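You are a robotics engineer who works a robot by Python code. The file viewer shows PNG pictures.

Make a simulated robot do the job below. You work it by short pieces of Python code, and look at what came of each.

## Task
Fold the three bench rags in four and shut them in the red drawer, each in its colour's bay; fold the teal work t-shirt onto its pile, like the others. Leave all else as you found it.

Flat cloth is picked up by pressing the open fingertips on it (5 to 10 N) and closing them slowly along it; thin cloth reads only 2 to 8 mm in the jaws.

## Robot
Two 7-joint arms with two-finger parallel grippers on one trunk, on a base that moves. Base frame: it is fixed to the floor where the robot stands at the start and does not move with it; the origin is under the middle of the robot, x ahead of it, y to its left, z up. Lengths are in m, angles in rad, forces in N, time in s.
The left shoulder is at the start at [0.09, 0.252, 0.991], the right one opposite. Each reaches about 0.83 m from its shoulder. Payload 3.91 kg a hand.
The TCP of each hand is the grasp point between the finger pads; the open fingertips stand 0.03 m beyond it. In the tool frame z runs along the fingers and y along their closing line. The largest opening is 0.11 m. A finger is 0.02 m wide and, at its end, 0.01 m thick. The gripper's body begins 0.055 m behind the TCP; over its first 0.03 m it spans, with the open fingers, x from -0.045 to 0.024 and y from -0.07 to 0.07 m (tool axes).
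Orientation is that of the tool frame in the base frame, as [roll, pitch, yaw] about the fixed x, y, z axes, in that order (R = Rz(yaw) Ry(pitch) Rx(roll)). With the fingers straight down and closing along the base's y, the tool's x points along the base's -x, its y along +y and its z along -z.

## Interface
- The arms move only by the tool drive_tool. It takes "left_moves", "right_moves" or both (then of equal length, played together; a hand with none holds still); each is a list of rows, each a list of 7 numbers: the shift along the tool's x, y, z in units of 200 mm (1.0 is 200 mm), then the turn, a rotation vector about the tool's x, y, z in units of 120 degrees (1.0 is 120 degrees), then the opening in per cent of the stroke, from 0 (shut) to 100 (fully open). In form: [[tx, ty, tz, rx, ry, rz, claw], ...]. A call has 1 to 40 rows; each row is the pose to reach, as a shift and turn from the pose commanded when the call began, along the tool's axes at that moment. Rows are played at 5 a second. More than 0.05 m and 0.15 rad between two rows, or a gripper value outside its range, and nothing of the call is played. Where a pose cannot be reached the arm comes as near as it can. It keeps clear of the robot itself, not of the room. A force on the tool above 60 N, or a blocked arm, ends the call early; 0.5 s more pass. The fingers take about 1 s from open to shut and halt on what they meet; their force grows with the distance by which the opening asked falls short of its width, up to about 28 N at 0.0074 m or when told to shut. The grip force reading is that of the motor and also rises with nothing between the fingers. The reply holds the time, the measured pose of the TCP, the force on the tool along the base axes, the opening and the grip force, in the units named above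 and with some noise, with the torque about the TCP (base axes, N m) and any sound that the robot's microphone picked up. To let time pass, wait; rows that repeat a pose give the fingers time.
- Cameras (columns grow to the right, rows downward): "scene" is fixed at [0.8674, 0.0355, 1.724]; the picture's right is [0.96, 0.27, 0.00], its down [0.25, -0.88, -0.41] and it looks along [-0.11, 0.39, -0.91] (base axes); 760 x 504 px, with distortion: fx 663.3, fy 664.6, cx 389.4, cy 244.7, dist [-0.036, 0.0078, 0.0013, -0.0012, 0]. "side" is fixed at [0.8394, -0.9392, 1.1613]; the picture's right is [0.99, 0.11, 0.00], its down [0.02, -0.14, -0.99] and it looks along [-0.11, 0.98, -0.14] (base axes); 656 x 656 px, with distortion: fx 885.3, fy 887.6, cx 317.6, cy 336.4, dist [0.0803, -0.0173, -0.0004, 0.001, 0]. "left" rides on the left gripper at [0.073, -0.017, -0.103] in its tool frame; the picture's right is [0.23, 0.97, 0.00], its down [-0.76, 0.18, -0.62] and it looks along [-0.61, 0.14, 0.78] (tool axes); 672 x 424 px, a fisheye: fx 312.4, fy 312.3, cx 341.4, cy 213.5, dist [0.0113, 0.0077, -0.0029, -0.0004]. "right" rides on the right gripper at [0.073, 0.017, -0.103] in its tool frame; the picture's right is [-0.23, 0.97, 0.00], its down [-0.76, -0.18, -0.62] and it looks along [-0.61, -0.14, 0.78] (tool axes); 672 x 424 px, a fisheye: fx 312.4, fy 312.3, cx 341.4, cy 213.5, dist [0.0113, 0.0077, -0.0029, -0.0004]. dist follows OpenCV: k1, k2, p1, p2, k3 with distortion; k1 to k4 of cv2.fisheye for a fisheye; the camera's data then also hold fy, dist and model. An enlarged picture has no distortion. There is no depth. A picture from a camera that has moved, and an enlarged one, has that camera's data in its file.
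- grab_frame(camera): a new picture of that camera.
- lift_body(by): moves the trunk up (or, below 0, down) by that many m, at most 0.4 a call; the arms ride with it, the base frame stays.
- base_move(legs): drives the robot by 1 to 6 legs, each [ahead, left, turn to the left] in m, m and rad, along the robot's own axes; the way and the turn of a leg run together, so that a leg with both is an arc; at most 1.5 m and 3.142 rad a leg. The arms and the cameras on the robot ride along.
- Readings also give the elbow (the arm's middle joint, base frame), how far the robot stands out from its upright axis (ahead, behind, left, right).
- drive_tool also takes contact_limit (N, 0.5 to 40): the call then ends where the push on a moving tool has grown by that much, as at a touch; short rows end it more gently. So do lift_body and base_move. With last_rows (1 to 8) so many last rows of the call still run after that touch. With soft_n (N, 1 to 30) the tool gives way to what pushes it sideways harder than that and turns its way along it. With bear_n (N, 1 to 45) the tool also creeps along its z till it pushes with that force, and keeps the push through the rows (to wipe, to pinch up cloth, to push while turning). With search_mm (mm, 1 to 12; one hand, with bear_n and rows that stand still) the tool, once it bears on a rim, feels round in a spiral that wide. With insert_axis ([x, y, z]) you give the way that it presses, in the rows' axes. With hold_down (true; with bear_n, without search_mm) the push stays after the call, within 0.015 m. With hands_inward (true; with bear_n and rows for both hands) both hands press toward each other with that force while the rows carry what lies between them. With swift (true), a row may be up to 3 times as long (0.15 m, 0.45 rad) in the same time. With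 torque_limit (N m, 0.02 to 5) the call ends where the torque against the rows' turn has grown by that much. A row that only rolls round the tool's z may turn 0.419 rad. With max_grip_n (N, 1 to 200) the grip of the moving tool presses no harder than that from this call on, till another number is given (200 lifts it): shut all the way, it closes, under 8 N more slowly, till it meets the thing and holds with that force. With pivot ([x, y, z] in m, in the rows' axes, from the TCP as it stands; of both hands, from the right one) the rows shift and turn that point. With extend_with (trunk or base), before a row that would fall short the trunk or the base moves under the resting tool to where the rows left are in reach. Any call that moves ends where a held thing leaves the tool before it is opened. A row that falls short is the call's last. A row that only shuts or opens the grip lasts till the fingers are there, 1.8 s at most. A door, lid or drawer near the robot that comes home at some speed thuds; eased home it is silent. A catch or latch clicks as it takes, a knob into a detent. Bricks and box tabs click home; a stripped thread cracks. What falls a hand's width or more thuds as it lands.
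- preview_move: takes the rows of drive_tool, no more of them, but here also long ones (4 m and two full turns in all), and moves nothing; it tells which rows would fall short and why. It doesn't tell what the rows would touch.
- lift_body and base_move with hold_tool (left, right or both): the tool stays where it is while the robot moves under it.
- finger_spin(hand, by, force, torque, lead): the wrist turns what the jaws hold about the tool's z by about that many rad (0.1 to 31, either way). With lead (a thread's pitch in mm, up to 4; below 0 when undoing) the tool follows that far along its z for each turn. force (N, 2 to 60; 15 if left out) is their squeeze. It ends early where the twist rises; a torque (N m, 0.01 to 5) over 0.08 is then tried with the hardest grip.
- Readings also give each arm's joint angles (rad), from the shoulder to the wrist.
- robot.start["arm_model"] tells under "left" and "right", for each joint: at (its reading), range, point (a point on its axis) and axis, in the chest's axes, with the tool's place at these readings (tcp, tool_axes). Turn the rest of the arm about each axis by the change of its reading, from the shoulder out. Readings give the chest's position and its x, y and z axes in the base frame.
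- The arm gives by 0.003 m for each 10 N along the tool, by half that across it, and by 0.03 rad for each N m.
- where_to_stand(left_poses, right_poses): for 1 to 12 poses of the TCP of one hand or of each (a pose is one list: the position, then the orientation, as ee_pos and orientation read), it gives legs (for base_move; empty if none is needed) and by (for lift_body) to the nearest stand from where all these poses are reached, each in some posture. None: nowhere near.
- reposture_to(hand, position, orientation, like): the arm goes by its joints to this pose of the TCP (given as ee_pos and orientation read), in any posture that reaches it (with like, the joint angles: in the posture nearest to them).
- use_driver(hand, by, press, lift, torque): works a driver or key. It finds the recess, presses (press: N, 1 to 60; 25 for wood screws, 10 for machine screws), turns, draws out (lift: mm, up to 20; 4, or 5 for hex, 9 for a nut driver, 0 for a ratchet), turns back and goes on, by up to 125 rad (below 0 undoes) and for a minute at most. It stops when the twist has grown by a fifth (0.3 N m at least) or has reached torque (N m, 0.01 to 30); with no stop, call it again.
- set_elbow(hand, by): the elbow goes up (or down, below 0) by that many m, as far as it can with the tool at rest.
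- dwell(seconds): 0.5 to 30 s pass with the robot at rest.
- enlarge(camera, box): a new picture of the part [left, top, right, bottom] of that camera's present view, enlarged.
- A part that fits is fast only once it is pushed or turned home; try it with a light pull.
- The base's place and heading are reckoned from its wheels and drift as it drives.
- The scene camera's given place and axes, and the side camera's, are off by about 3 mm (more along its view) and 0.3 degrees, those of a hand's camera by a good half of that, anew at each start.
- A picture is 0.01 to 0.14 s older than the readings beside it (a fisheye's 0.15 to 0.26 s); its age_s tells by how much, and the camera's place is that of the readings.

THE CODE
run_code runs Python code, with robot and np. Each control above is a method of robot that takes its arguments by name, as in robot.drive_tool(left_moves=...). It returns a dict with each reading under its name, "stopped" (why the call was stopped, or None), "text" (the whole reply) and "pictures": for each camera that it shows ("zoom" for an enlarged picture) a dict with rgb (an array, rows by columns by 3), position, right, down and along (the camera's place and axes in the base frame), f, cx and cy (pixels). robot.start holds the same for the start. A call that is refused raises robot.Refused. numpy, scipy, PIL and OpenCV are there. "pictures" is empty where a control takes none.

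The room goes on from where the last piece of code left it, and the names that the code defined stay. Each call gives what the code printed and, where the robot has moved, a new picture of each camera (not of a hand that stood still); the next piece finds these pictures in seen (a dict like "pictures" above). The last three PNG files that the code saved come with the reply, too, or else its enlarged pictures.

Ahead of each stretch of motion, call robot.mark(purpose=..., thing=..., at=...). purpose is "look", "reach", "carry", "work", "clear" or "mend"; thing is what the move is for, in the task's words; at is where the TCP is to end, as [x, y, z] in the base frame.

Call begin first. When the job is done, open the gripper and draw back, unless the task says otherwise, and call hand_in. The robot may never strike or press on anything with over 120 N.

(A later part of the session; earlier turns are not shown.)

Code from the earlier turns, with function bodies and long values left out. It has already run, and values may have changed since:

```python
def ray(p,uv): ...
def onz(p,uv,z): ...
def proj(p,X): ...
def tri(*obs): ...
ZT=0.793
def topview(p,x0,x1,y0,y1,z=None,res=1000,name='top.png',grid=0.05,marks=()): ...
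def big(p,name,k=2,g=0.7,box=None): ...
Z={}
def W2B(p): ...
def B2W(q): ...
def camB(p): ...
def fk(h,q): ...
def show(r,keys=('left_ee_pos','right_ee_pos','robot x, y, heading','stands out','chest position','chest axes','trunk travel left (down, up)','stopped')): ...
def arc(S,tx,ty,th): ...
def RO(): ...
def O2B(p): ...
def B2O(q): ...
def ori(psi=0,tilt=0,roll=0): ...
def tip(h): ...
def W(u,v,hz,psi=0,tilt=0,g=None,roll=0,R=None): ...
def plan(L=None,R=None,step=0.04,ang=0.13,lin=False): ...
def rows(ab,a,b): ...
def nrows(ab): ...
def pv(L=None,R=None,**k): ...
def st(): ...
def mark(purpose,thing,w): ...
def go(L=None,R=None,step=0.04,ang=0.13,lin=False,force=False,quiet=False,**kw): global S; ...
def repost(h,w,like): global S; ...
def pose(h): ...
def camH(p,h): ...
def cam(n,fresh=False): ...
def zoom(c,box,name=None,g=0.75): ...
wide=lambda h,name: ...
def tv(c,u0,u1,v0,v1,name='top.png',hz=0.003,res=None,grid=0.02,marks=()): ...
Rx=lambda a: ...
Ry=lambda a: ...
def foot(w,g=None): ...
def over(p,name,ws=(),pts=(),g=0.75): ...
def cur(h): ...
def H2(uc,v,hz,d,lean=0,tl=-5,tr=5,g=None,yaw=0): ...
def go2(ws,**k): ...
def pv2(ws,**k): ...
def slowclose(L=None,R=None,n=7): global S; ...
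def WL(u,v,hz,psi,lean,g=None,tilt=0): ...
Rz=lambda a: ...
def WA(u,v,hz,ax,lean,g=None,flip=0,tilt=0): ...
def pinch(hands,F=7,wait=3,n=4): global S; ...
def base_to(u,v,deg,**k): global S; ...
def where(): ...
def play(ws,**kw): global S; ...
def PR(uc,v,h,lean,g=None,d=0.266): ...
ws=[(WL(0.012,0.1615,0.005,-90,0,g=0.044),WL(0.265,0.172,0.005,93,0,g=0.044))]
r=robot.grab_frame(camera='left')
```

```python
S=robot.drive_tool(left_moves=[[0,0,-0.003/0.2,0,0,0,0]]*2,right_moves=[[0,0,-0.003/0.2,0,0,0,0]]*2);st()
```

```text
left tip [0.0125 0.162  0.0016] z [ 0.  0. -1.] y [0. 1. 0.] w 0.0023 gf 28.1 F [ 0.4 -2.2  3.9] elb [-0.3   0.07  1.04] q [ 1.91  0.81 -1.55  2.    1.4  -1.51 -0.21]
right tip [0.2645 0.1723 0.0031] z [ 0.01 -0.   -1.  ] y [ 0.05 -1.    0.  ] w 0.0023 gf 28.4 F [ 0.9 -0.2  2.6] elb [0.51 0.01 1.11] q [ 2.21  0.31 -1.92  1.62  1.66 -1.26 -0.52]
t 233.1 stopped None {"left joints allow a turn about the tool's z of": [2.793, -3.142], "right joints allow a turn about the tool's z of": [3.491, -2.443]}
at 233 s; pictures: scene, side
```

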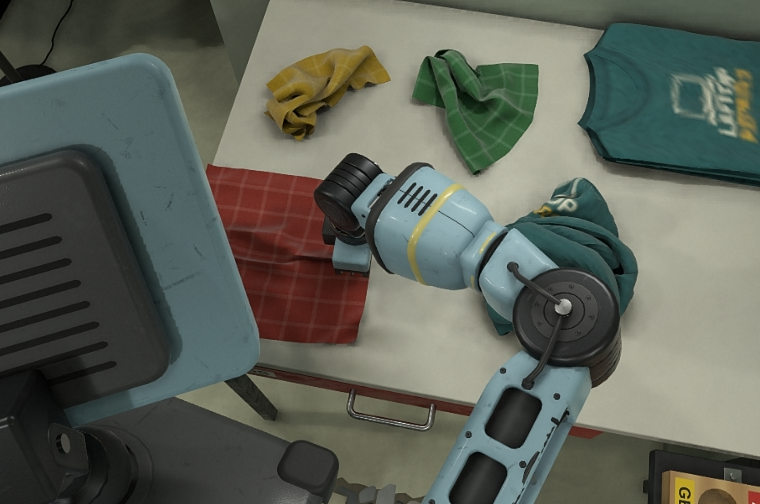

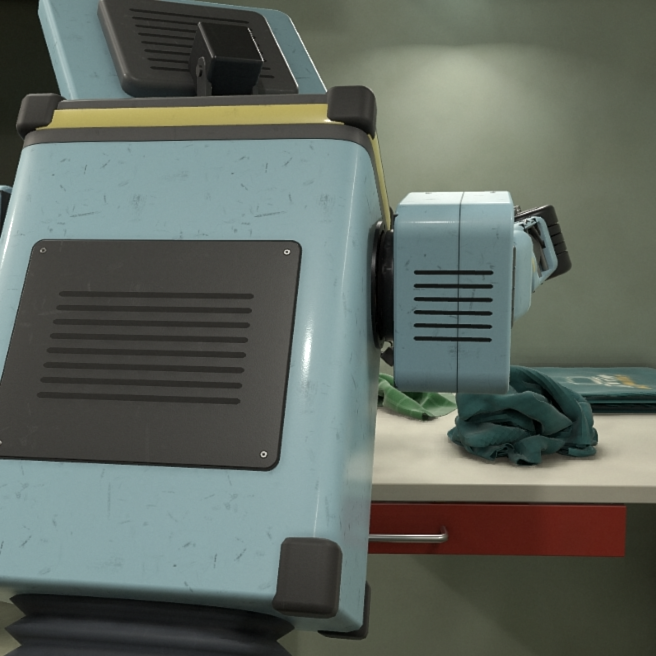

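```python
def P2(uc,v,h,lean=0,g=None,d=0.254,yaw=0): return H2(uc,v,h,d,lean,tl=0,tr=0,g=g,yaw=yaw)
ws=[P2(0.138,0.166,0.06,yaw=2),P2(0.13,0.16,0.125,yaw=1),P2(0.10,0.125,0.15)]
mark('work','red rag',ws[-1][0])
go2(ws,step=0.025)
```

```text
left tip [-0.0274  0.1247  0.1504] z [ 0.   -0.01 -1.  ] y [-0.    1.   -0.01] w 0.0023 gf 27.8 F [ 0.6 -1.8  1.8] elb [-0.33  0.05  1.11] q [ 2.15  0.94 -1.37  2.16  1.74 -1.76 -0.16]
right tip [0.2282 0.1242 0.1495] z [-0.  0. -1.] y [ 0. -1. -0.] w 0.0023 gf 27.5 F [ 0.6 -0.4  0.5] elb [ 0.5 -0.   1.2] q [ 2.45  0.32 -1.75  1.78  1.88 -1.44 -0.34]
t 235.1 stopped None {"left joints allow a turn about the tool's z of": [2.793, -3.142], "right joints allow a turn about the tool's z of": [3.665, -2.618]}
at 235 s; pictures: scene, right, left, side
```

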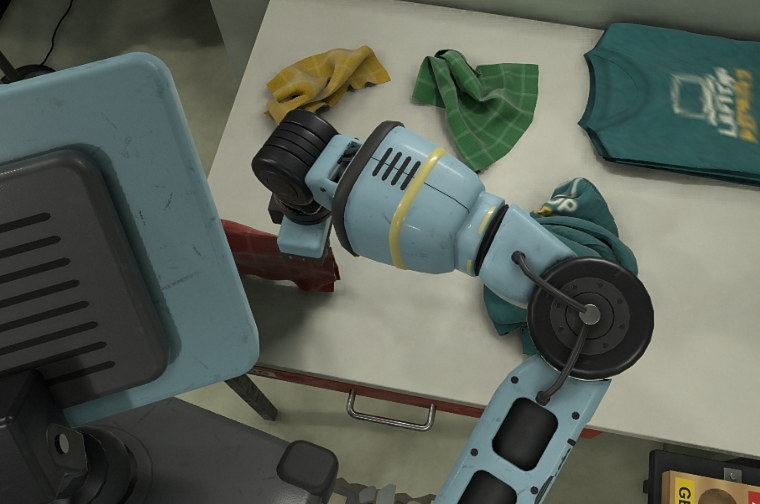

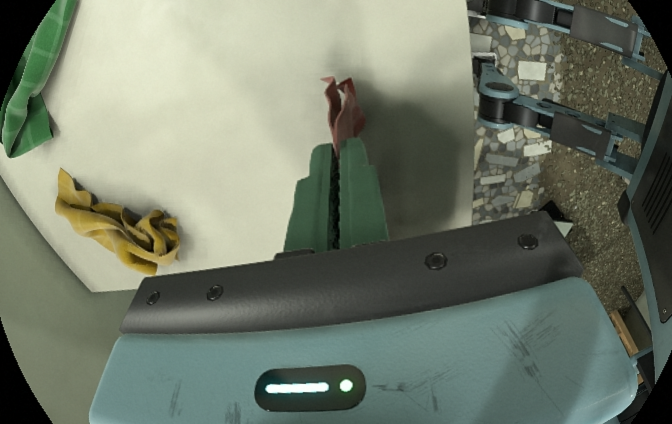

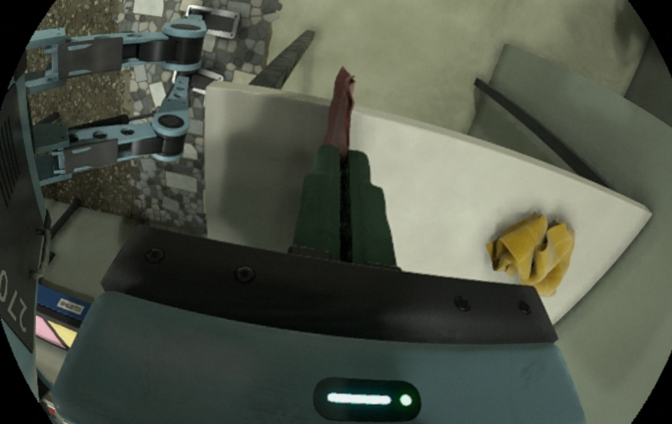

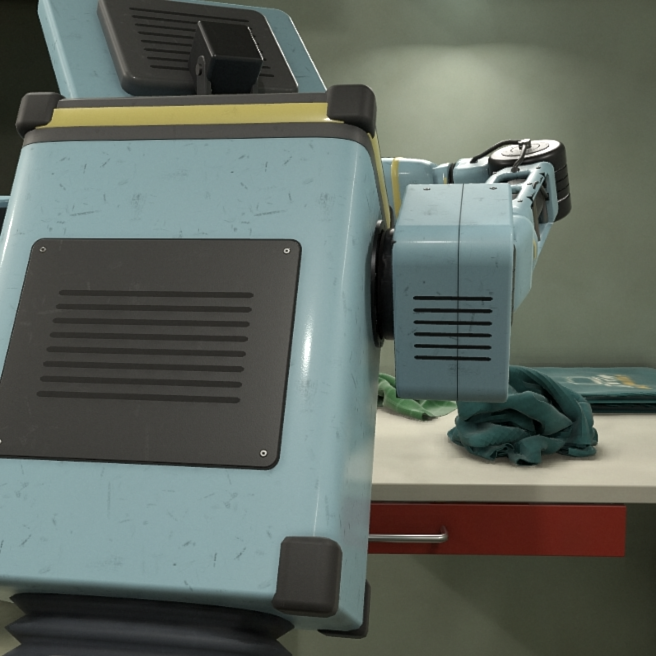

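```python
zoom('right',[280,50,400,170],'a');zoom('left',[290,50,400,160],'b');zoom('scene',[210,200,370,310],'c');
```

```text
at 237 s; pictures: a.png, b.png, c.png
```

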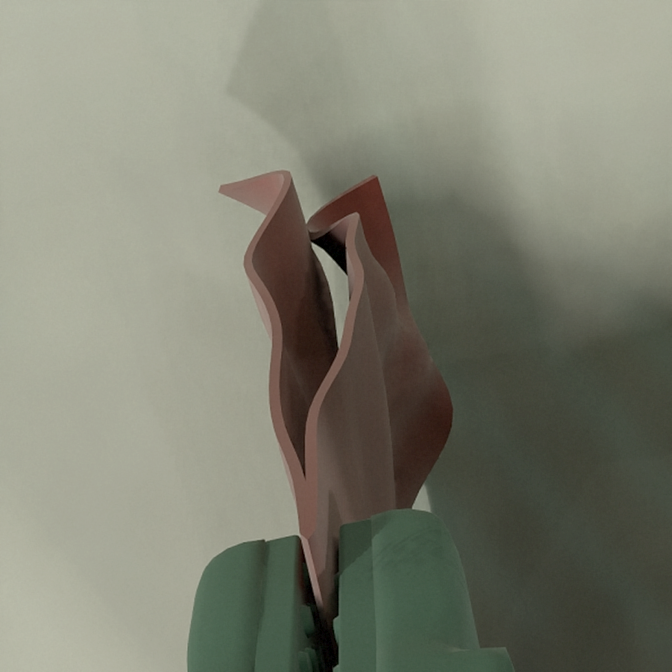

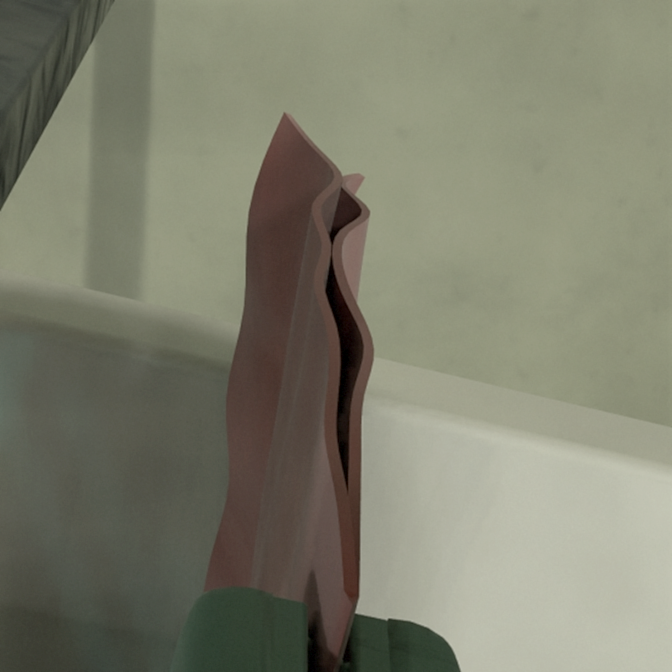

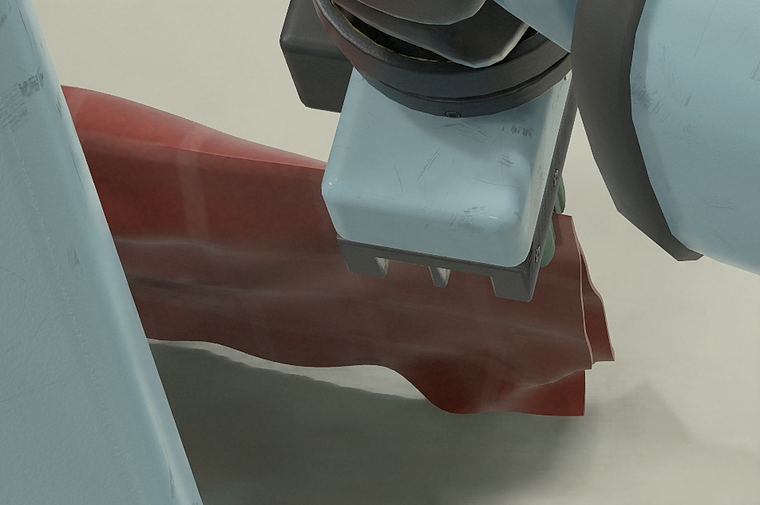

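```python
ws=[P2(0.10,0.075,0.148,-8),P2(0.10,0.115,0.122,-18),P2(0.10,0.16,0.09,-20),P2(0.10,0.195,0.05,-20),P2(0.10,0.218,0.014,-20)]
print(pv2(ws,step=0.025))
mark('work','red rag',ws[-1][0])
go2(ws,step=0.025)
tv('left',-0.08,0.2,0.02,0.28,'b.png');tv('right',0.05,0.3,0.02,0.28,'c.png');tv('scene',-0.05,0.3,0.0,0.3,'a.png');
```

```text
(11, 'every row is in reach')
left tip [-0.0266  0.2186  0.0137] z [-0.   -0.34 -0.94] y [-0.    0.94 -0.34] w 0.0023 gf 27.4 F [-0.6 -2.2  1.4] elb [-0.27  0.09  1.04] q [ 1.92  0.71 -1.5   1.46  1.71 -1.71 -0.63]
right tip [0.2266 0.2186 0.0139] z [ 0.   -0.34 -0.94] y [-0.   -0.94  0.34] w 0.0023 gf 28.4 F [ 1.  -0.5  0.1] elb [0.39 0.04 1.08] q [ 2.08 -0.05 -1.84  0.82  1.96 -1.63 -0.9 ]
t 240.1 stopped None {"left joints allow a turn about the tool's z of": [2.269, -3.665], "right joints allow a turn about the tool's z of": [4.014, -2.094]}
at 241 s; pictures: scene, right, left, side, b.png, c.png, a.png
```

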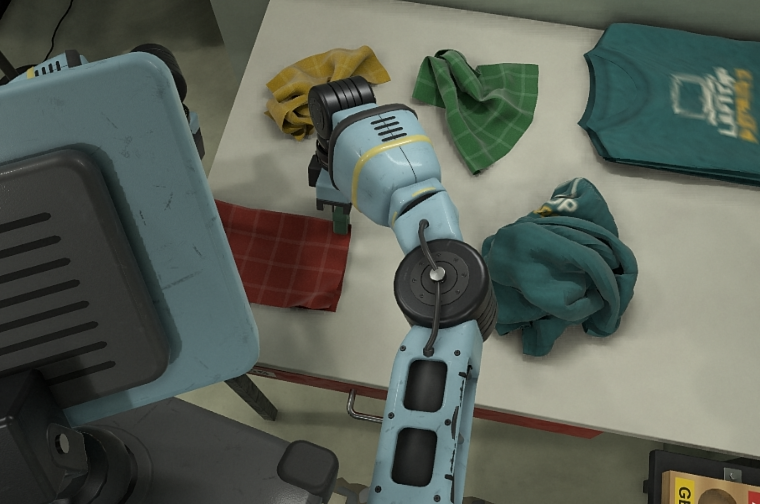

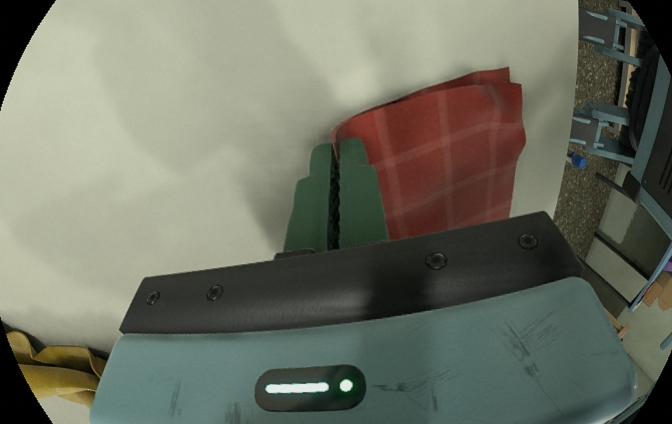

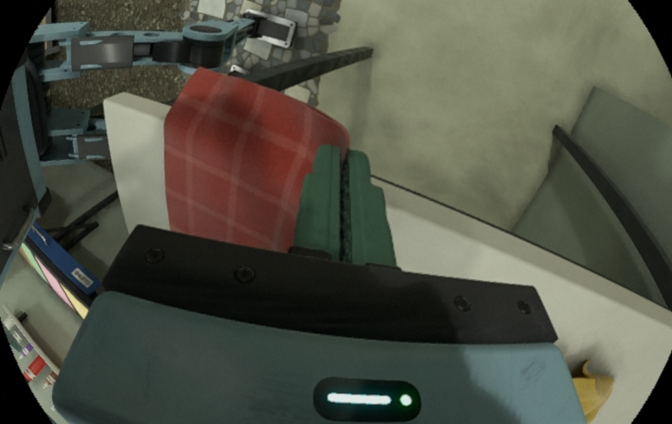

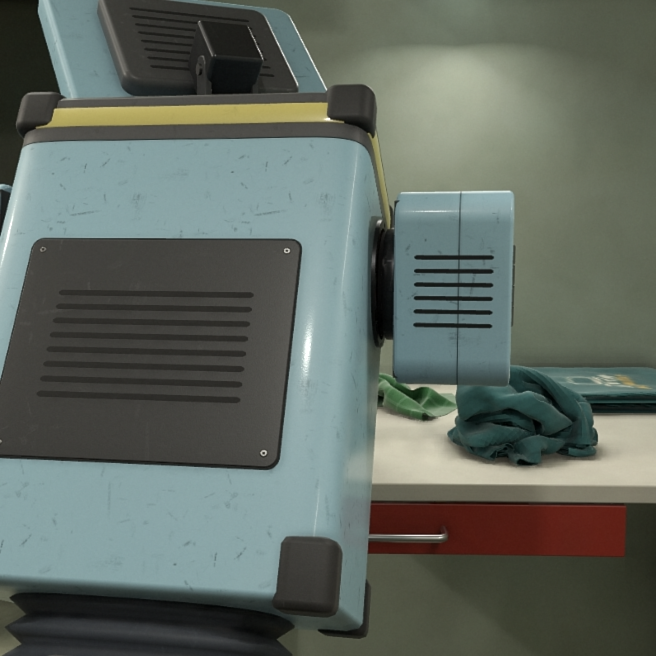

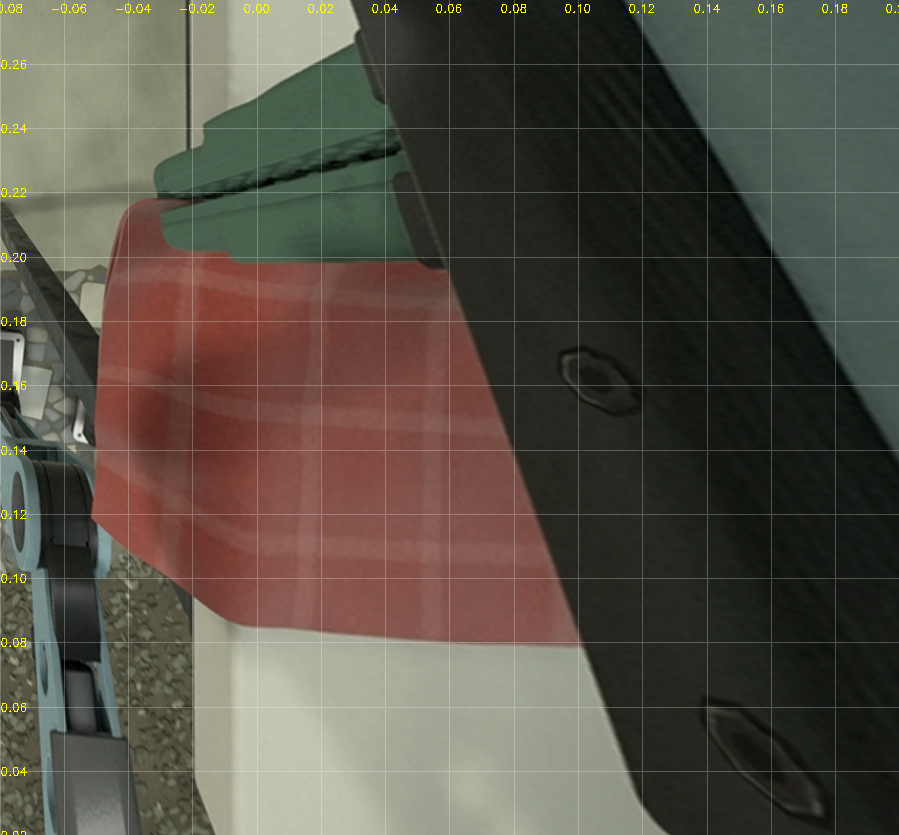

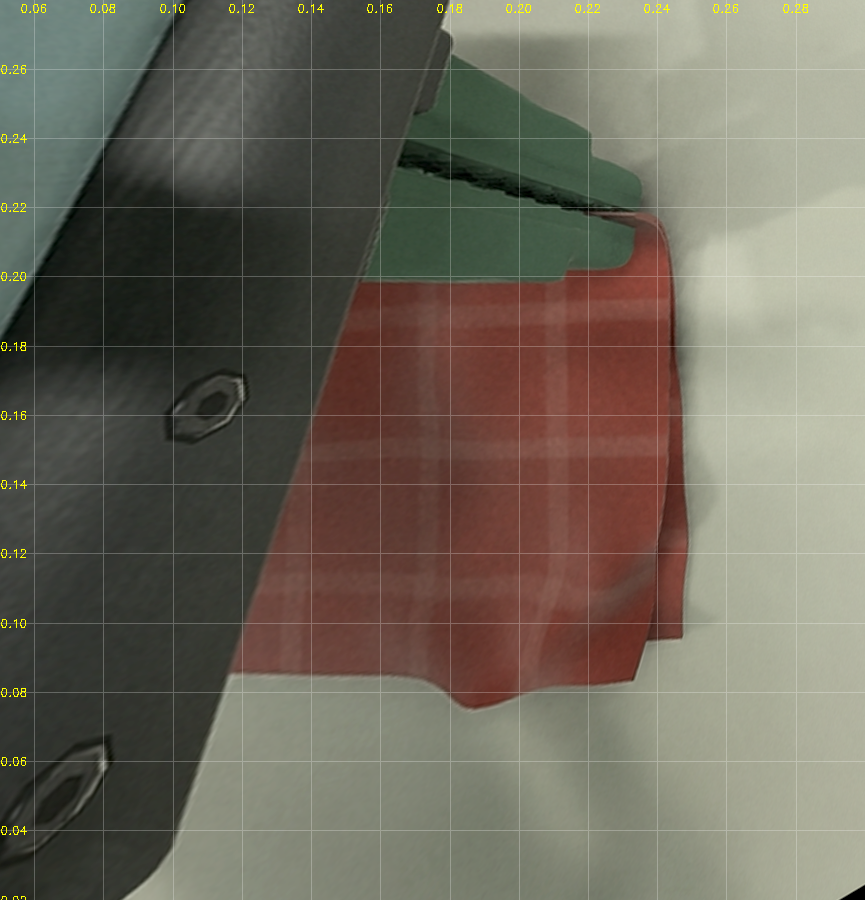

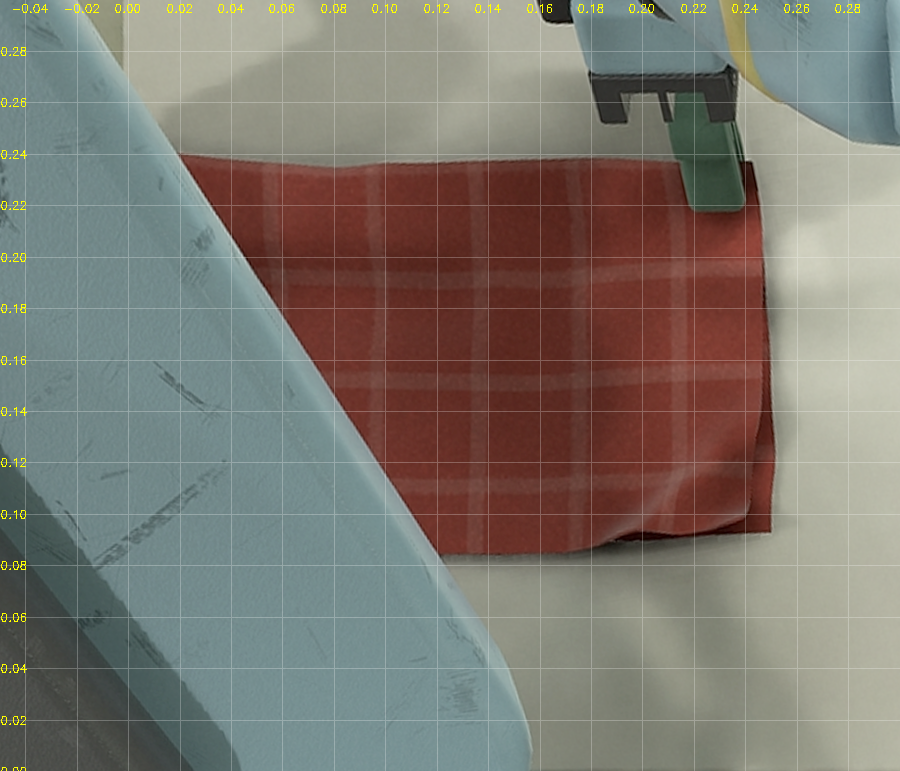

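```python
a=P2(0.10,0.221,0.017,-20,g=0.026);b=P2(0.10,0.232,0.05,-12,g=0.03)
L=[a[0],b[0],W(-0.07,0.205,0.07,R=Ry(-35)@ori(-55),g=0.05),WA(-0.09,0.16,0.02,0,-75,g=0.065),WA(-0.085,0.155,-0.008,0,-90,g=0.065)]
R=[a[1],b[1],WL(0.27,0.18,0.10,90,0),WL(0.35,0.08,0.12,90,10),WL(0.40,0.02,0.12,90,15)]
print(pv(L,R))
mark('reach','red rag',L[-1])
go(L,R,step=[0.02,0.025,0.04,0.04,0.03])
zoom('left',[200,20,480,220],'a');
```

```text
(20, 'every row is in reach')
left tip [-0.0854  0.1547 -0.0082] z [1. 0. 0.] y [ 0.  0. -1.] w 0.0632 gf 0.0 F [0.1 0.1 0.8] elb [-0.4  -0.11  0.93] q [ 0.74  1.1  -0.68  1.47  2.86 -1.22 -0.48]
right tip [0.3999 0.019  0.1201] z [-0.    0.26 -0.97] y [ 0.   -0.97 -0.26] w 0.0302 gf 0.1 F [ 0.3 -0.1  0.2] elb [ 0.67 -0.17  1.17] q [ 2.59  1.03 -1.94  2.5   1.51 -1.33 -0.28]
t 245.3 stopped None {"left joints allow a turn about the tool's z of": [3.142, -3.491], "right joints allow a turn about the tool's z of": [3.142, -2.618]}
at 245 s; pictures: scene, right, left, side, a.png
```

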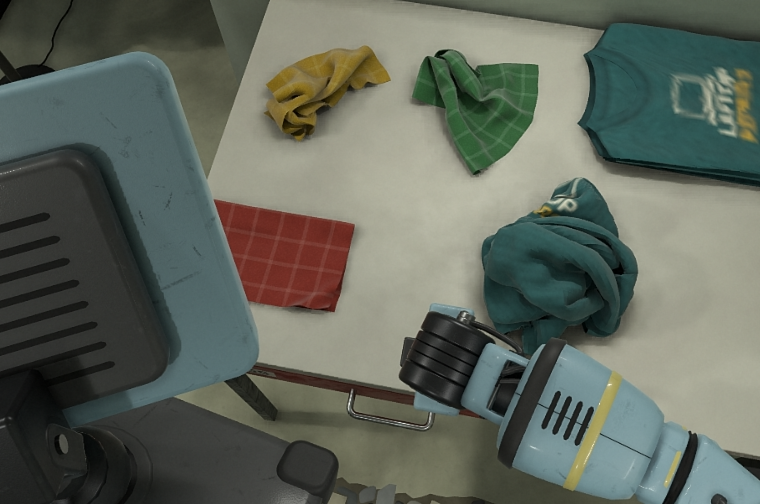

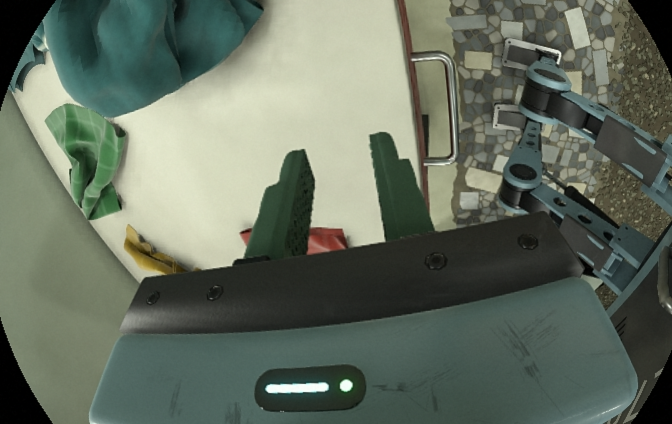

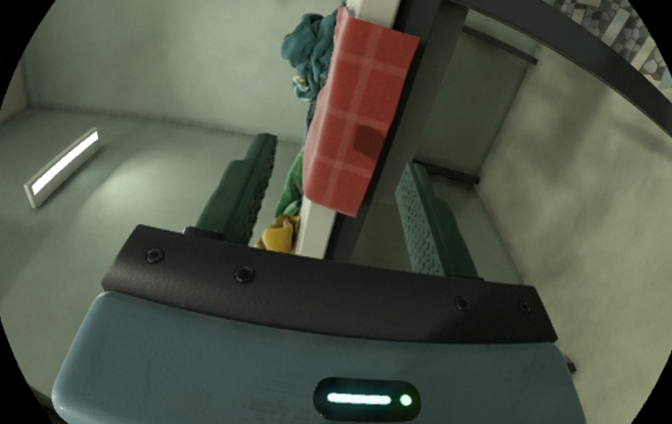

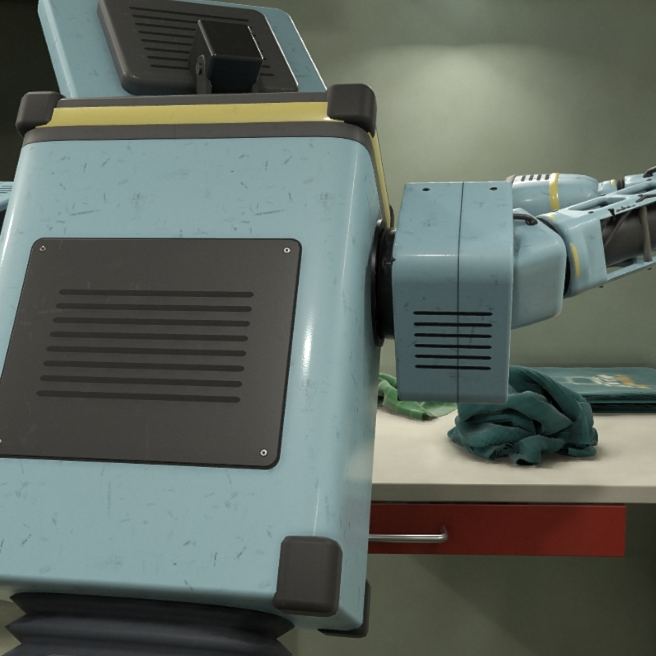

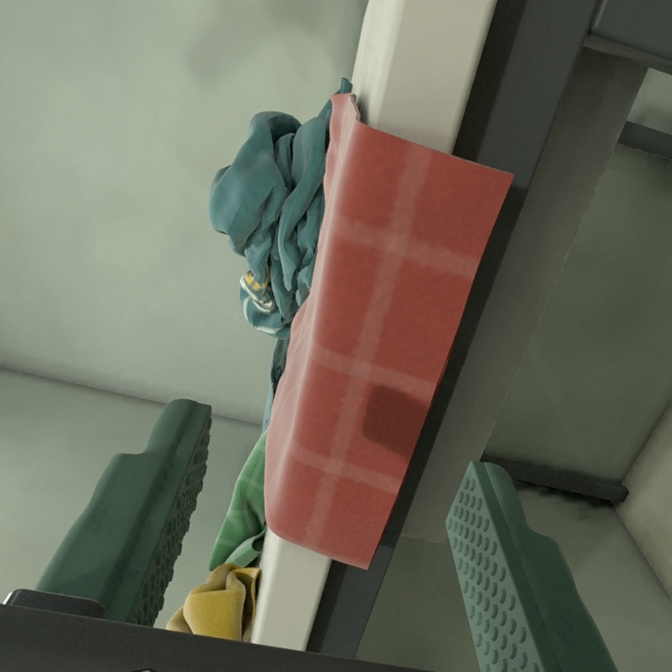

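```python
p=Z['a']
def onplane(p,uv,ax,val):
    d=ray(p,uv)[0];o=np.array(p['position']);x=o+d*(val-o[ax])/d[ax];x[2]-=ZT;return x.round(4)
print(p['position'])
for v in (0.228,0.235): print('far corner',onplane(p,(368,568),1,v),'far at edge',onplane(p,(268,530),1,v))
for u in (-0.04,-0.03,-0.02,-0.01):
    print(u,'near',onplane(p,(513,175),0,u),'mid',onplane(p,(437,385),0,u),'far',onplane(p,(368,568),0,u))
for u in(-0.011,-0.006):
  print('table top edge',onplane(p,(392,30),0,u),onplane(p,(258,600),0,u),'under',onplane(p,(487,30),0,u),onplane(p,(318,600),0,u),'frame',onplane(p,(575,60),0,u+0.03))
```

```text
[-0.2193  0.0823  0.8004]
far corner [-0.0327  0.228  -0.0375] far at edge [-0.0199  0.228   0.0039]
far corner [-0.0237  0.235  -0.0396] far at edge [-0.0104  0.235   0.0038]
-0.04 near [-0.04    0.091  -0.0388] mid [-0.04    0.1473 -0.0379] far [-0.04    0.2223 -0.0357]
-0.03 near [-0.03    0.0914 -0.0413] mid [-0.03    0.1509 -0.0404] far [-0.03    0.2301 -0.0381]
-0.02 near [-0.02    0.0919 -0.0439] mid [-0.02    0.1545 -0.0429] far [-0.02    0.2379 -0.0405]
-0.01 near [-0.01    0.0924 -0.0465] mid [-0.01    0.1582 -0.0455] far [-0.01    0.2457 -0.0429]
table top edge [-0.011   0.0697 -0.003 ] [-0.011   0.2751  0.0021] under [-0.011   0.0642 -0.027 ] [-0.011   0.2687 -0.025 ] frame [ 0.019   0.062  -0.0604]
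table top edge [-0.006   0.0694 -0.0033] [-0.006   0.2797  0.002 ] under [-0.006   0.0638 -0.0278] [-0.006   0.2732 -0.0257] frame [ 0.024   0.0616 -0.0618]
at 245 s; pictures: none, as the robot has not moved
```

```python
zoom('right',[400,30,500,185],'a');zoom('scene',[330,370,450,445],'b');zoom('right',[440,0,672,330],'c');
```

```text
at 245 s; pictures: a.png, b.png, c.png
```

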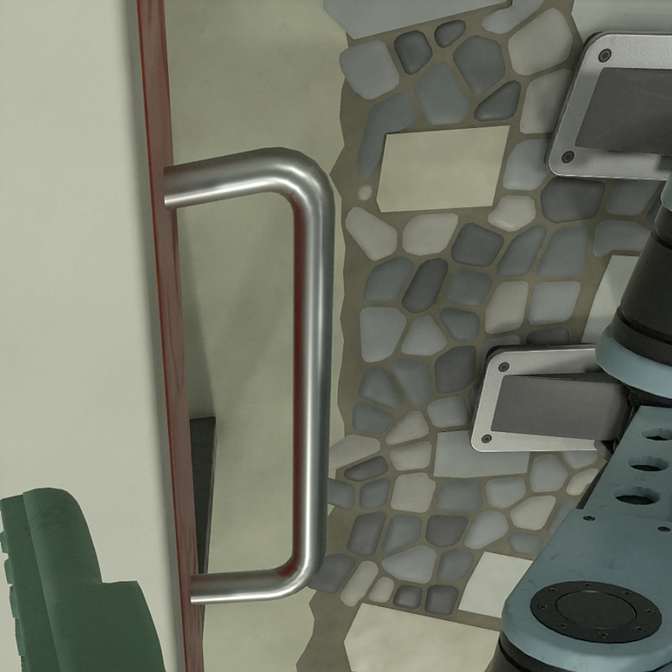

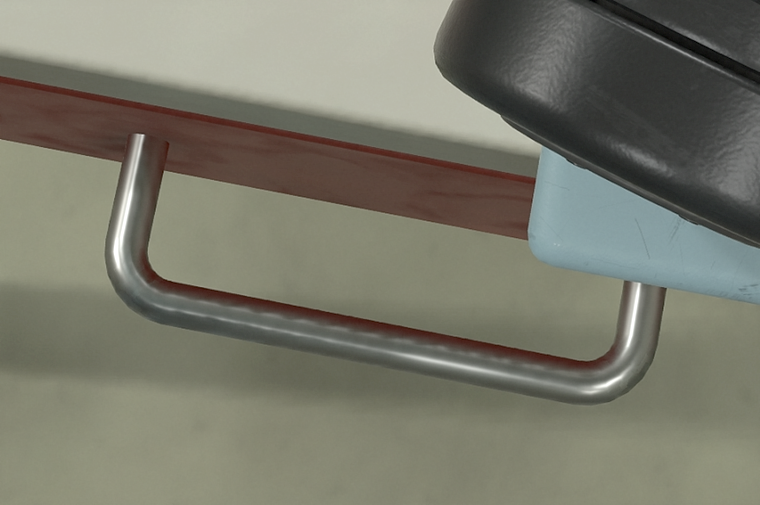

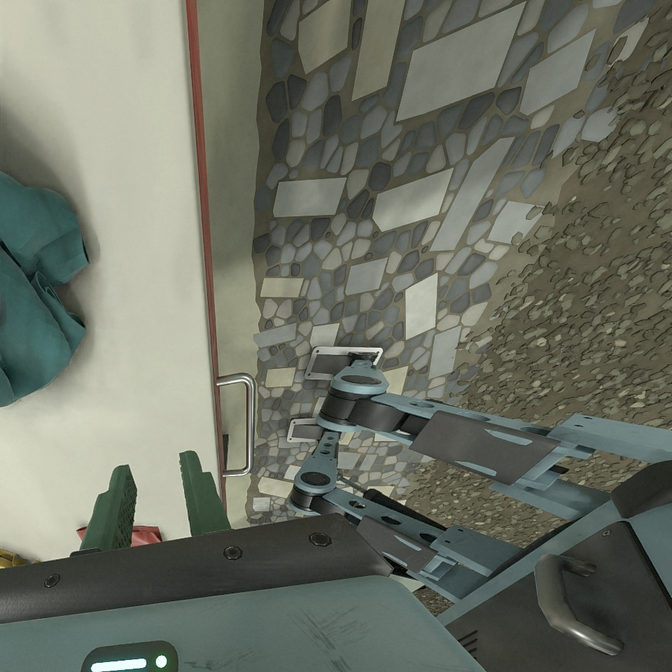

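```python
a,b=Z['a'],Z['b']
print('left root',tri((a,(191,590)),(b,(149,138))))
print('left bend',tri((a,(298,577)),(b,(137,288))),'right bend',tri((a,(301,185)),(b,(622,370))))
for z in(0.728,0.732,0.736):
    print(z,onz(a,(313,260),z).round(4),onz(a,(308,540),z).round(4),onz(a,(166,186),z).round(4),onz(a,(191,590),z).round(4),'dia',np.linalg.norm(onz(a,(294,400),z)-onz(a,(330,400),z)).round(4))
print(onz(a,(150,400),ZT),onz(a,(163,400),ZT))
c=Z['c'];print('knee',[onz(c,(322,410),z).round(2) for z in(0.3,0.4,0.5)],'chest edge',[onz(c,(540,555),z).round(2) for z in(0.8,0.85,0.9)])
print(O2B(S['chest position']))
```

```text
left root (array([ 0.2953, -0.0037,  0.7428]), [0.0013, 0.0013])
left bend (array([ 0.2996, -0.0366,  0.7454]), [0.0004, 0.0004]) right bend (array([ 0.4112, -0.0371,  0.7666]), [0.0008, 0.0008])
0.728 [ 0.3834 -0.0401  0.728 ] [ 0.3018 -0.0394  0.728 ] [ 0.4074 -0.0045  0.728 ] [ 0.2868 -0.0036  0.728 ] dia 0.0096
0.732 [ 0.3846 -0.04    0.732 ] [ 0.304  -0.0393  0.732 ] [ 0.4083 -0.0049  0.732 ] [ 0.2892 -0.004   0.732 ] dia 0.0094
0.736 [ 0.3858 -0.0399  0.736 ] [ 0.3063 -0.0392  0.736 ] [ 0.4091 -0.0052  0.736 ] [ 0.2916 -0.0043  0.736 ] dia 0.0093
[ 0.3774 -0.0034  0.793 ] [ 0.3771 -0.0063  0.793 ]
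knee [array([ 0.2 , -0.23,  0.3 ]), array([ 0.24, -0.2 ,  0.4 ]), array([ 0.27, -0.17,  0.5 ])] chest edge [array([ 0.22, -0.3 ,  0.8 ]), array([ 0.27, -0.25,  0.85]), array([ 0.32, -0.19,  0.9 ])]
[ 0.1246 -0.2697  1.1017]
at 245 s; pictures: none, as the robot has not moved
```

```python
def shiftw(w,base):
    "waypoint as it would lie relative to the robot if the robot stood at base"
    if w is None: return None
    u,v,d=where();Y=Rz(d-base[2]);p=np.array([u,v,0])+Y@(w[0]-np.array([base[0],base[1],0]))
    return (p,Y@w[1],w[2])
def pvb(base,L=None,R=None,**k):
    return pv([shiftw(w,base) for w in L] if L else None,[shiftw(w,base) for w in R] if R else None,**k)
HB=0.734-ZT
def HW(v,g=None,lean=70,u=0.352): return WL(u,v,HB-0.012*np.cos(np.radians(lean)),90,lean,g=g)
for base in [(0.12,-0.40,0),(0.12,-0.43,0),(0.10,-0.40,-5)]:
    print(base)
    print(' pull',pvb(base,None,[WL(0.37,-0.09,0.04,90,45),HW(-0.08),HW(-0.028),HW(-0.15),HW(-0.25),HW(-0.29)]))
    L=[WA(-0.07,0.13,0.07,0,-50),W(0.0,0.18,0.10,-70,0),W(0.05,0.2,0.08,-130,0),WL(0.097,0.212,0.06,-179,8),WL(0.097,0.212,0.0,-179,8),WL(0.097,0.212,0.15,-179,8)]
    R=[WL(0.3,0.0,0.1,60,10),WL(0.2,0.03,0.1,30,8),WL(0.15,0.05,0.08,10,8),WL(0.097,0.09,0.06,0,8),WL(0.097,0.09,0.0,0,8),WL(0.097,0.09,0.15,0,8)]
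    print(' pinch',pvb(base,L,R))
```

```text
(0.12, -0.4, 0)
 pull (17, 'right hand would fall short: row 1, 2, 3, 4, 5, 6, 7, 8, 9, 10, 11, 12, 13, 14, 15, 16, 17 (row 1: joint 4 at its end (1 is at the shoulder); short by 0.033 m and 0.105 rad; another posture of the arm reaches the last pose; with extend_with the robot looks for a place from which the rows are in reach)')
 pinch (67, 'left hand would fall short: row 32, 33, 34, 35, 36, 37, 38, 39, 40 (row 32: joint 3, 5 at its end (1 is at the shoulder); short by 0.004 m and 1.833 rad; another posture of the arm reaches the last pose; with extend_with the robot looks for a place from which the rows are in reach)')
(0.12, -0.43, 0)
 pull (17, 'right hand would fall short: row 1, 2, 3, 4, 5, 6, 7, 8, 9, 10, 11, 12, 13, 14, 15, 16, 17 (row 1: joint 4 at its end (1 is at the shoulder); short by 0.025 m and 0.105 rad; another posture of the arm reaches the last pose; with extend_with the robot looks for a place from which the rows are in reach)')
 pinch (67, 'left hand would fall short: row 32, 33, 34, 35, 36, 37, 38, 39, 40 (row 32: the arm is stretched; short by 0.009 m and 5.533 rad; another posture of the arm reaches the last pose; with extend_with the robot looks for a place from which the rows are in reach)')
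(0.1, -0.4, -5)
 pull (17, 'right hand would fall short: row 1, 2, 3, 4, 5, 6, 7, 8, 9, 10, 11, 12, 13, 14, 15, 16, 17 (row 1: joint 4 at its end (1 is at the shoulder); short by 0.027 m and 0.105 rad; another posture of the arm reaches the last pose; with extend_with the robot looks for a place from which the rows are in reach)')
 pinch (67, 'left hand would fall short: row 33, 34, 35, 36, 37, 38, 39, 40 (row 33: joint 3, 5 at its end (1 is at the shoulder); short by 0.002 m and 1.78 rad; another posture of the arm reaches the last pose; with extend_with the robot looks for a place from which the rows are in reach)')
at 245 s; pictures: scene, side
```

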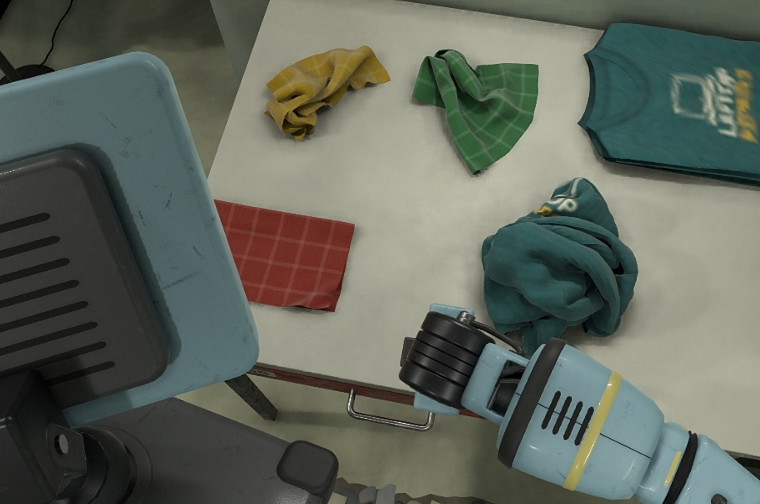

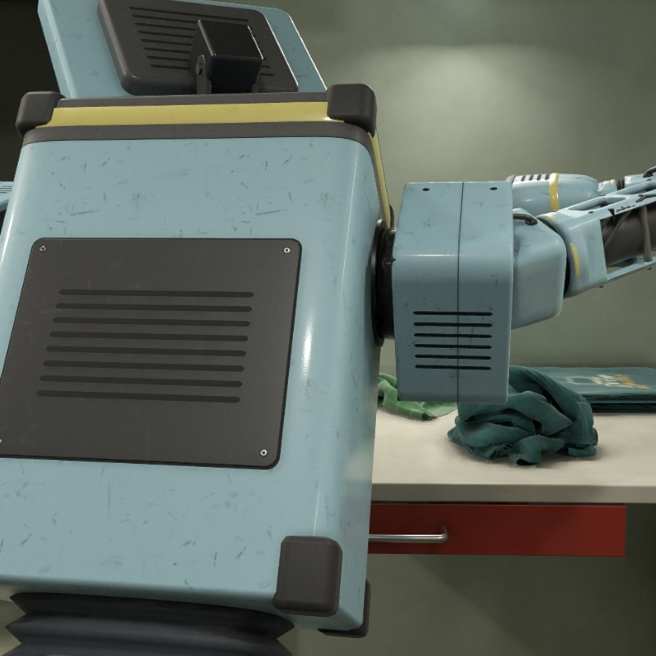

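```python
def shoulder(h,base=None):
    C=np.array(S['chest axes']);p=O2B(np.array(S['chest position'])+C[0]*0.02+C[1]*(0.252 if h=='left' else -0.252))
    if base is None: return p
    u,v,d=where();return np.array([base[0],base[1],0])+Rz(base[2]-d)@(p-np.array([u,v,0]))
def wd(h,ws,base=None): return [round(float(np.linalg.norm(w[0]-0.19*w[1][:,2]-shoulder(h,base))),3) for w in ws if w is not None]
print(shoulder('left'),shoulder('right'),wd('right',[cur('right')]),wd('left',[cur('left')]))
base=(0.12,-0.42,0)
Lp=[WA(-0.09,0.15,0.03,0,-70),W(-0.06,0.18,0.08,R=Ry(-35)@ori(-55)),W(0.0,0.2,0.08,-100,0),W(0.05,0.2,0.08,-140,0),WL(0.097,0.212,0.06,-179,8)]
for n in(2,3,4,5): print(n,wd('left',Lp[:n],base),pvb(base,Lp[:n]))
```

```text
[-0.1208 -0.2101  1.0916] [ 0.3759 -0.2953  1.0916] [0.26] [0.511]
2 [0.558, 0.531] (14, 'every row is in reach')
3 [0.558, 0.531, 0.562] (22, 'every row is in reach')
4 [0.558, 0.531, 0.562, 0.576] (27, 'every row is in reach')
5 [0.558, 0.531, 0.562, 0.576, 0.576] (33, 'left hand would fall short: row 31, 32, 33 (row 31: the arm is stretched; short by 0.01 m and 5.323 rad; another posture of the arm reaches the last pose; with extend_with the robot looks for a place from which the rows are in reach)')
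at 245 s; pictures: scene, side
```

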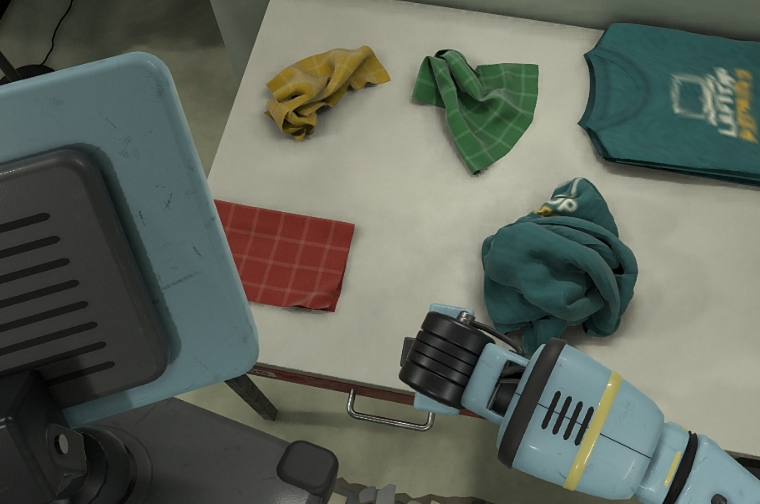

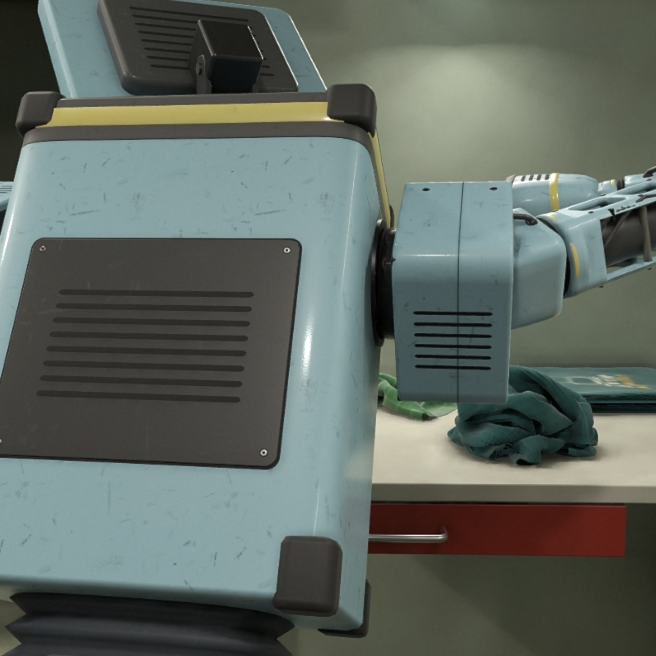

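```python
def rows(ab,a,b):
    out={}
    for h,(ps,rs,gs) in ab.items():
        R0=rs[a].as_matrix();prev=np.zeros(3);o=[]
        for i in range(a+1,b+1):
            rv=(rs[a].inv()*rs[i]).as_rotvec();n=np.linalg.norm(rv)
            if n>1e-6:
                alt=rv*(1-2*np.pi/n)
                if np.linalg.norm(alt-prev)<np.linalg.norm(rv-prev): rv=alt
            prev=rv
            o.append([*map(float,R0.T@(ps[i]-ps[a])/0.2),*map(float,rv/np.radians(120)),float(np.clip(gs[i],0,100))])
        out[h+'_moves']=o
    return out
print(pvb(base,Lp))
def HW(v,g=None,lean=80,u=0.352,tilt=25,dh=0): return WL(u,v,HB+dh-0.012*np.cos(np.radians(lean)),90,lean,g=g,tilt=tilt)
for t in(15,25,35):
    Rp=[WL(0.39,-0.03,0.07,90,25,tilt=t+10),WL(0.39,-0.07,0.02,90,55,tilt=t+10),HW(-0.075,tilt=t,dh=0.01,u=0.37),HW(-0.026,tilt=t),HW(-0.15,tilt=t),HW(-0.25,tilt=t),HW(-0.29,tilt=t)]
    print(t,wd('right',Rp,base),pvb(base,None,Rp))
```

```text
(33, 'every row is in reach')
15 [0.263, 0.229, 0.324, 0.344, 0.325, 0.344, 0.359] (20, 'right hand would fall short: row 1, 2, 3, 4, 5, 6, 7, 8, 9, 10, 11, 12, 13, 14, 15, 16, 17, 18, 19, 20 (row 1: joint 4 at its end (1 is at the shoulder); short by 0.01 m and 0.035 rad; another posture of the arm reaches the last pose; with extend_with the robot looks for a place from which the rows are in reach)')
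25 [0.289, 0.262, 0.337, 0.356, 0.333, 0.348, 0.361] (22, 'right hand would fall short: row 8, 9, 10, 11 (row 8: joint 4 at its end (1 is at the shoulder); short by 0.02 m and 0.122 rad; another posture of the arm reaches the last pose; with extend_with the robot looks for a place from which the rows are in reach)')
35 [0.318, 0.298, 0.355, 0.374, 0.346, 0.355, 0.366] (23, 'right hand would fall short: row 12, 13, 14, 15, 16, 17, 18, 19, 20, 21, 22, 23 (row 12: joint 3, 7 at its end (1 is at the shoulder); short by 0.025 m and 0.122 rad; another posture of the arm reaches the last pose; with extend_with the robot looks for a place from which the rows are in reach)')
at 245 s; pictures: scene, side
```

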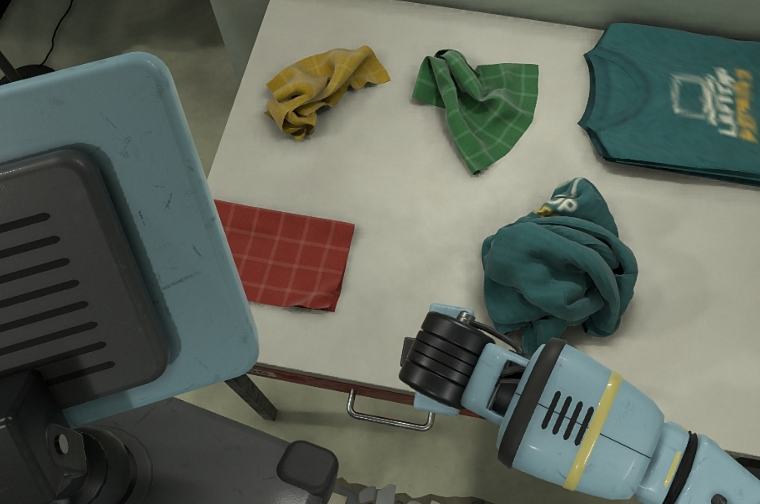

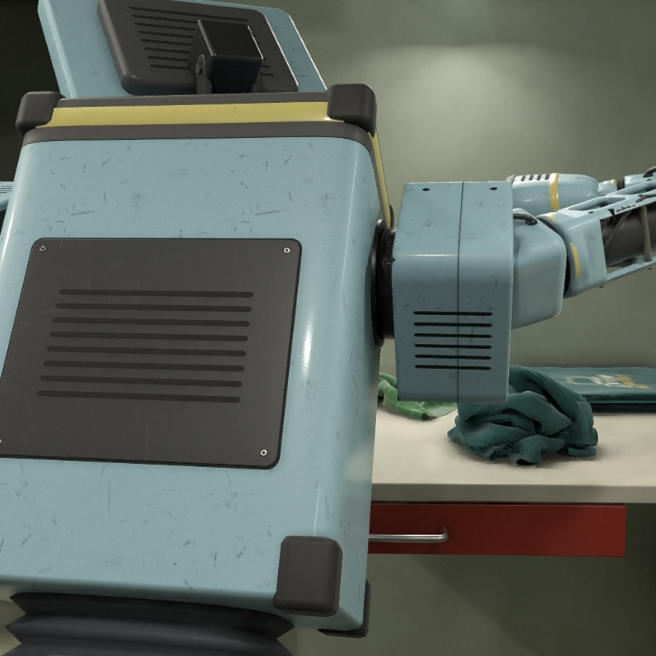

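```python
def shiftw(w,base):
    if w is None: return None
    u,v,d=where();Y=Rz(d-base[2]);dz=base[3] if len(base)>3 else 0
    p=np.array([u,v,0])+Y@(w[0]-np.array([base[0],base[1]-0.2*dz,dz]))
    return (p,Y@w[1],w[2])
def wd(h,ws,base=None):
    ws=[w if base is None else shiftw(w,base) for w in ws if w is not None]
    return [round(float(np.linalg.norm(w[0]-0.19*w[1][:,2]-shoulder(h))),3) for w in ws]
def HK(v,lean,tilt=0,g=None,dh=0,u=0.352,depth=0.014):
    "bar centre at v, 'depth' behind the fingertips"
    R=Rx(lean)@ori(90,tilt);c=np.array([u,v,0.734+dh])+depth*R[:,2]
    return W(c[0],c[1],c[2]-ZT,R=R,g=g)
for base in [(0.12,-0.42,0,0.1),(0.12,-0.42,0,0.05),(0.08,-0.42,0,0.1),(0.08,-0.44,-5,0.1)]:
  for t in(0,15):
    Rp=[HK(-0.07,20,t,dh=0.09),HK(-0.04,20,t),HK(-0.15,10,t),HK(-0.26,0,t),HK(-0.26,0,t,dh=0.08)]
    print(base,t,wd('right',Rp,base),pvb(base,None,Rp)[1][:150])
```

```text
(0.12, -0.42, 0, 0.1) 0 [0.286, 0.369, 0.313, 0.274, 0.203] right hand would fall short: row 1, 2, 3, 4, 5, 16, 17 (row 1: joint 4 at its end (1 is at the shoulder); short by 0.025 m and 0.017 rad; the last pos
(0.12, -0.42, 0, 0.1) 15 [0.294, 0.376, 0.321, 0.282, 0.211] right hand would fall short: row 1, 2, 3, 4, 5, 16, 17 (row 1: joint 4 at its end (1 is at the shoulder); short by 0.025 m and 0.035 rad; the last pos
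(0.12, -0.42, 0, 0.05) 0 [0.25, 0.327, 0.268, 0.225, 0.157] right hand would fall short: row 1, 2, 3, 4, 5, 6, 11, 12, 13, 14, 15, 16 (row 1: joint 4 at its end (1 is at the shoulder); short by 0.029 m and 0.03
(0.12, -0.42, 0, 0.05) 15 [0.257, 0.334, 0.275, 0.233, 0.165] right hand would fall short: row 1, 2, 3, 4, 5, 6, 12, 13, 14, 15, 16 (row 1: joint 4 at its end (1 is at the shoulder); short by 0.029 m and 0.052 ra
(0.08, -0.42, 0, 0.1) 0 [0.286, 0.369, 0.313, 0.274, 0.203] right hand would fall short: row 1, 2, 3, 4, 5, 6, 16, 17 (row 1: joint 4 at its end (1 is at the shoulder); short by 0.026 m and 0.017 rad; the last 
(0.08, -0.42, 0, 0.1) 15 [0.301, 0.382, 0.327, 0.29, 0.221] right hand would fall short: row 1, 2, 3, 4, 5, 17 (row 1: joint 4 at its end (1 is at the shoulder); short by 0.027 m and 0.035 rad; the last pose is
(0.08, -0.44, -5, 0.1) 0 [0.321, 0.399, 0.339, 0.293, 0.228] right hand would fall short: row 17 (row 17: joint 4 at its end (1 is at the shoulder); short by 0.043 m and 0.0 rad; the last pose is in reach with t
(0.08, -0.44, -5, 0.1) 15 [0.333, 0.411, 0.352, 0.306, 0.243] right hand would fall short: row 17 (row 17: joint 4 at its end (1 is at the shoulder); short by 0.026 m and 0.0 rad; the last pose is in reach with t
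at 245 s; pictures: scene, side
```

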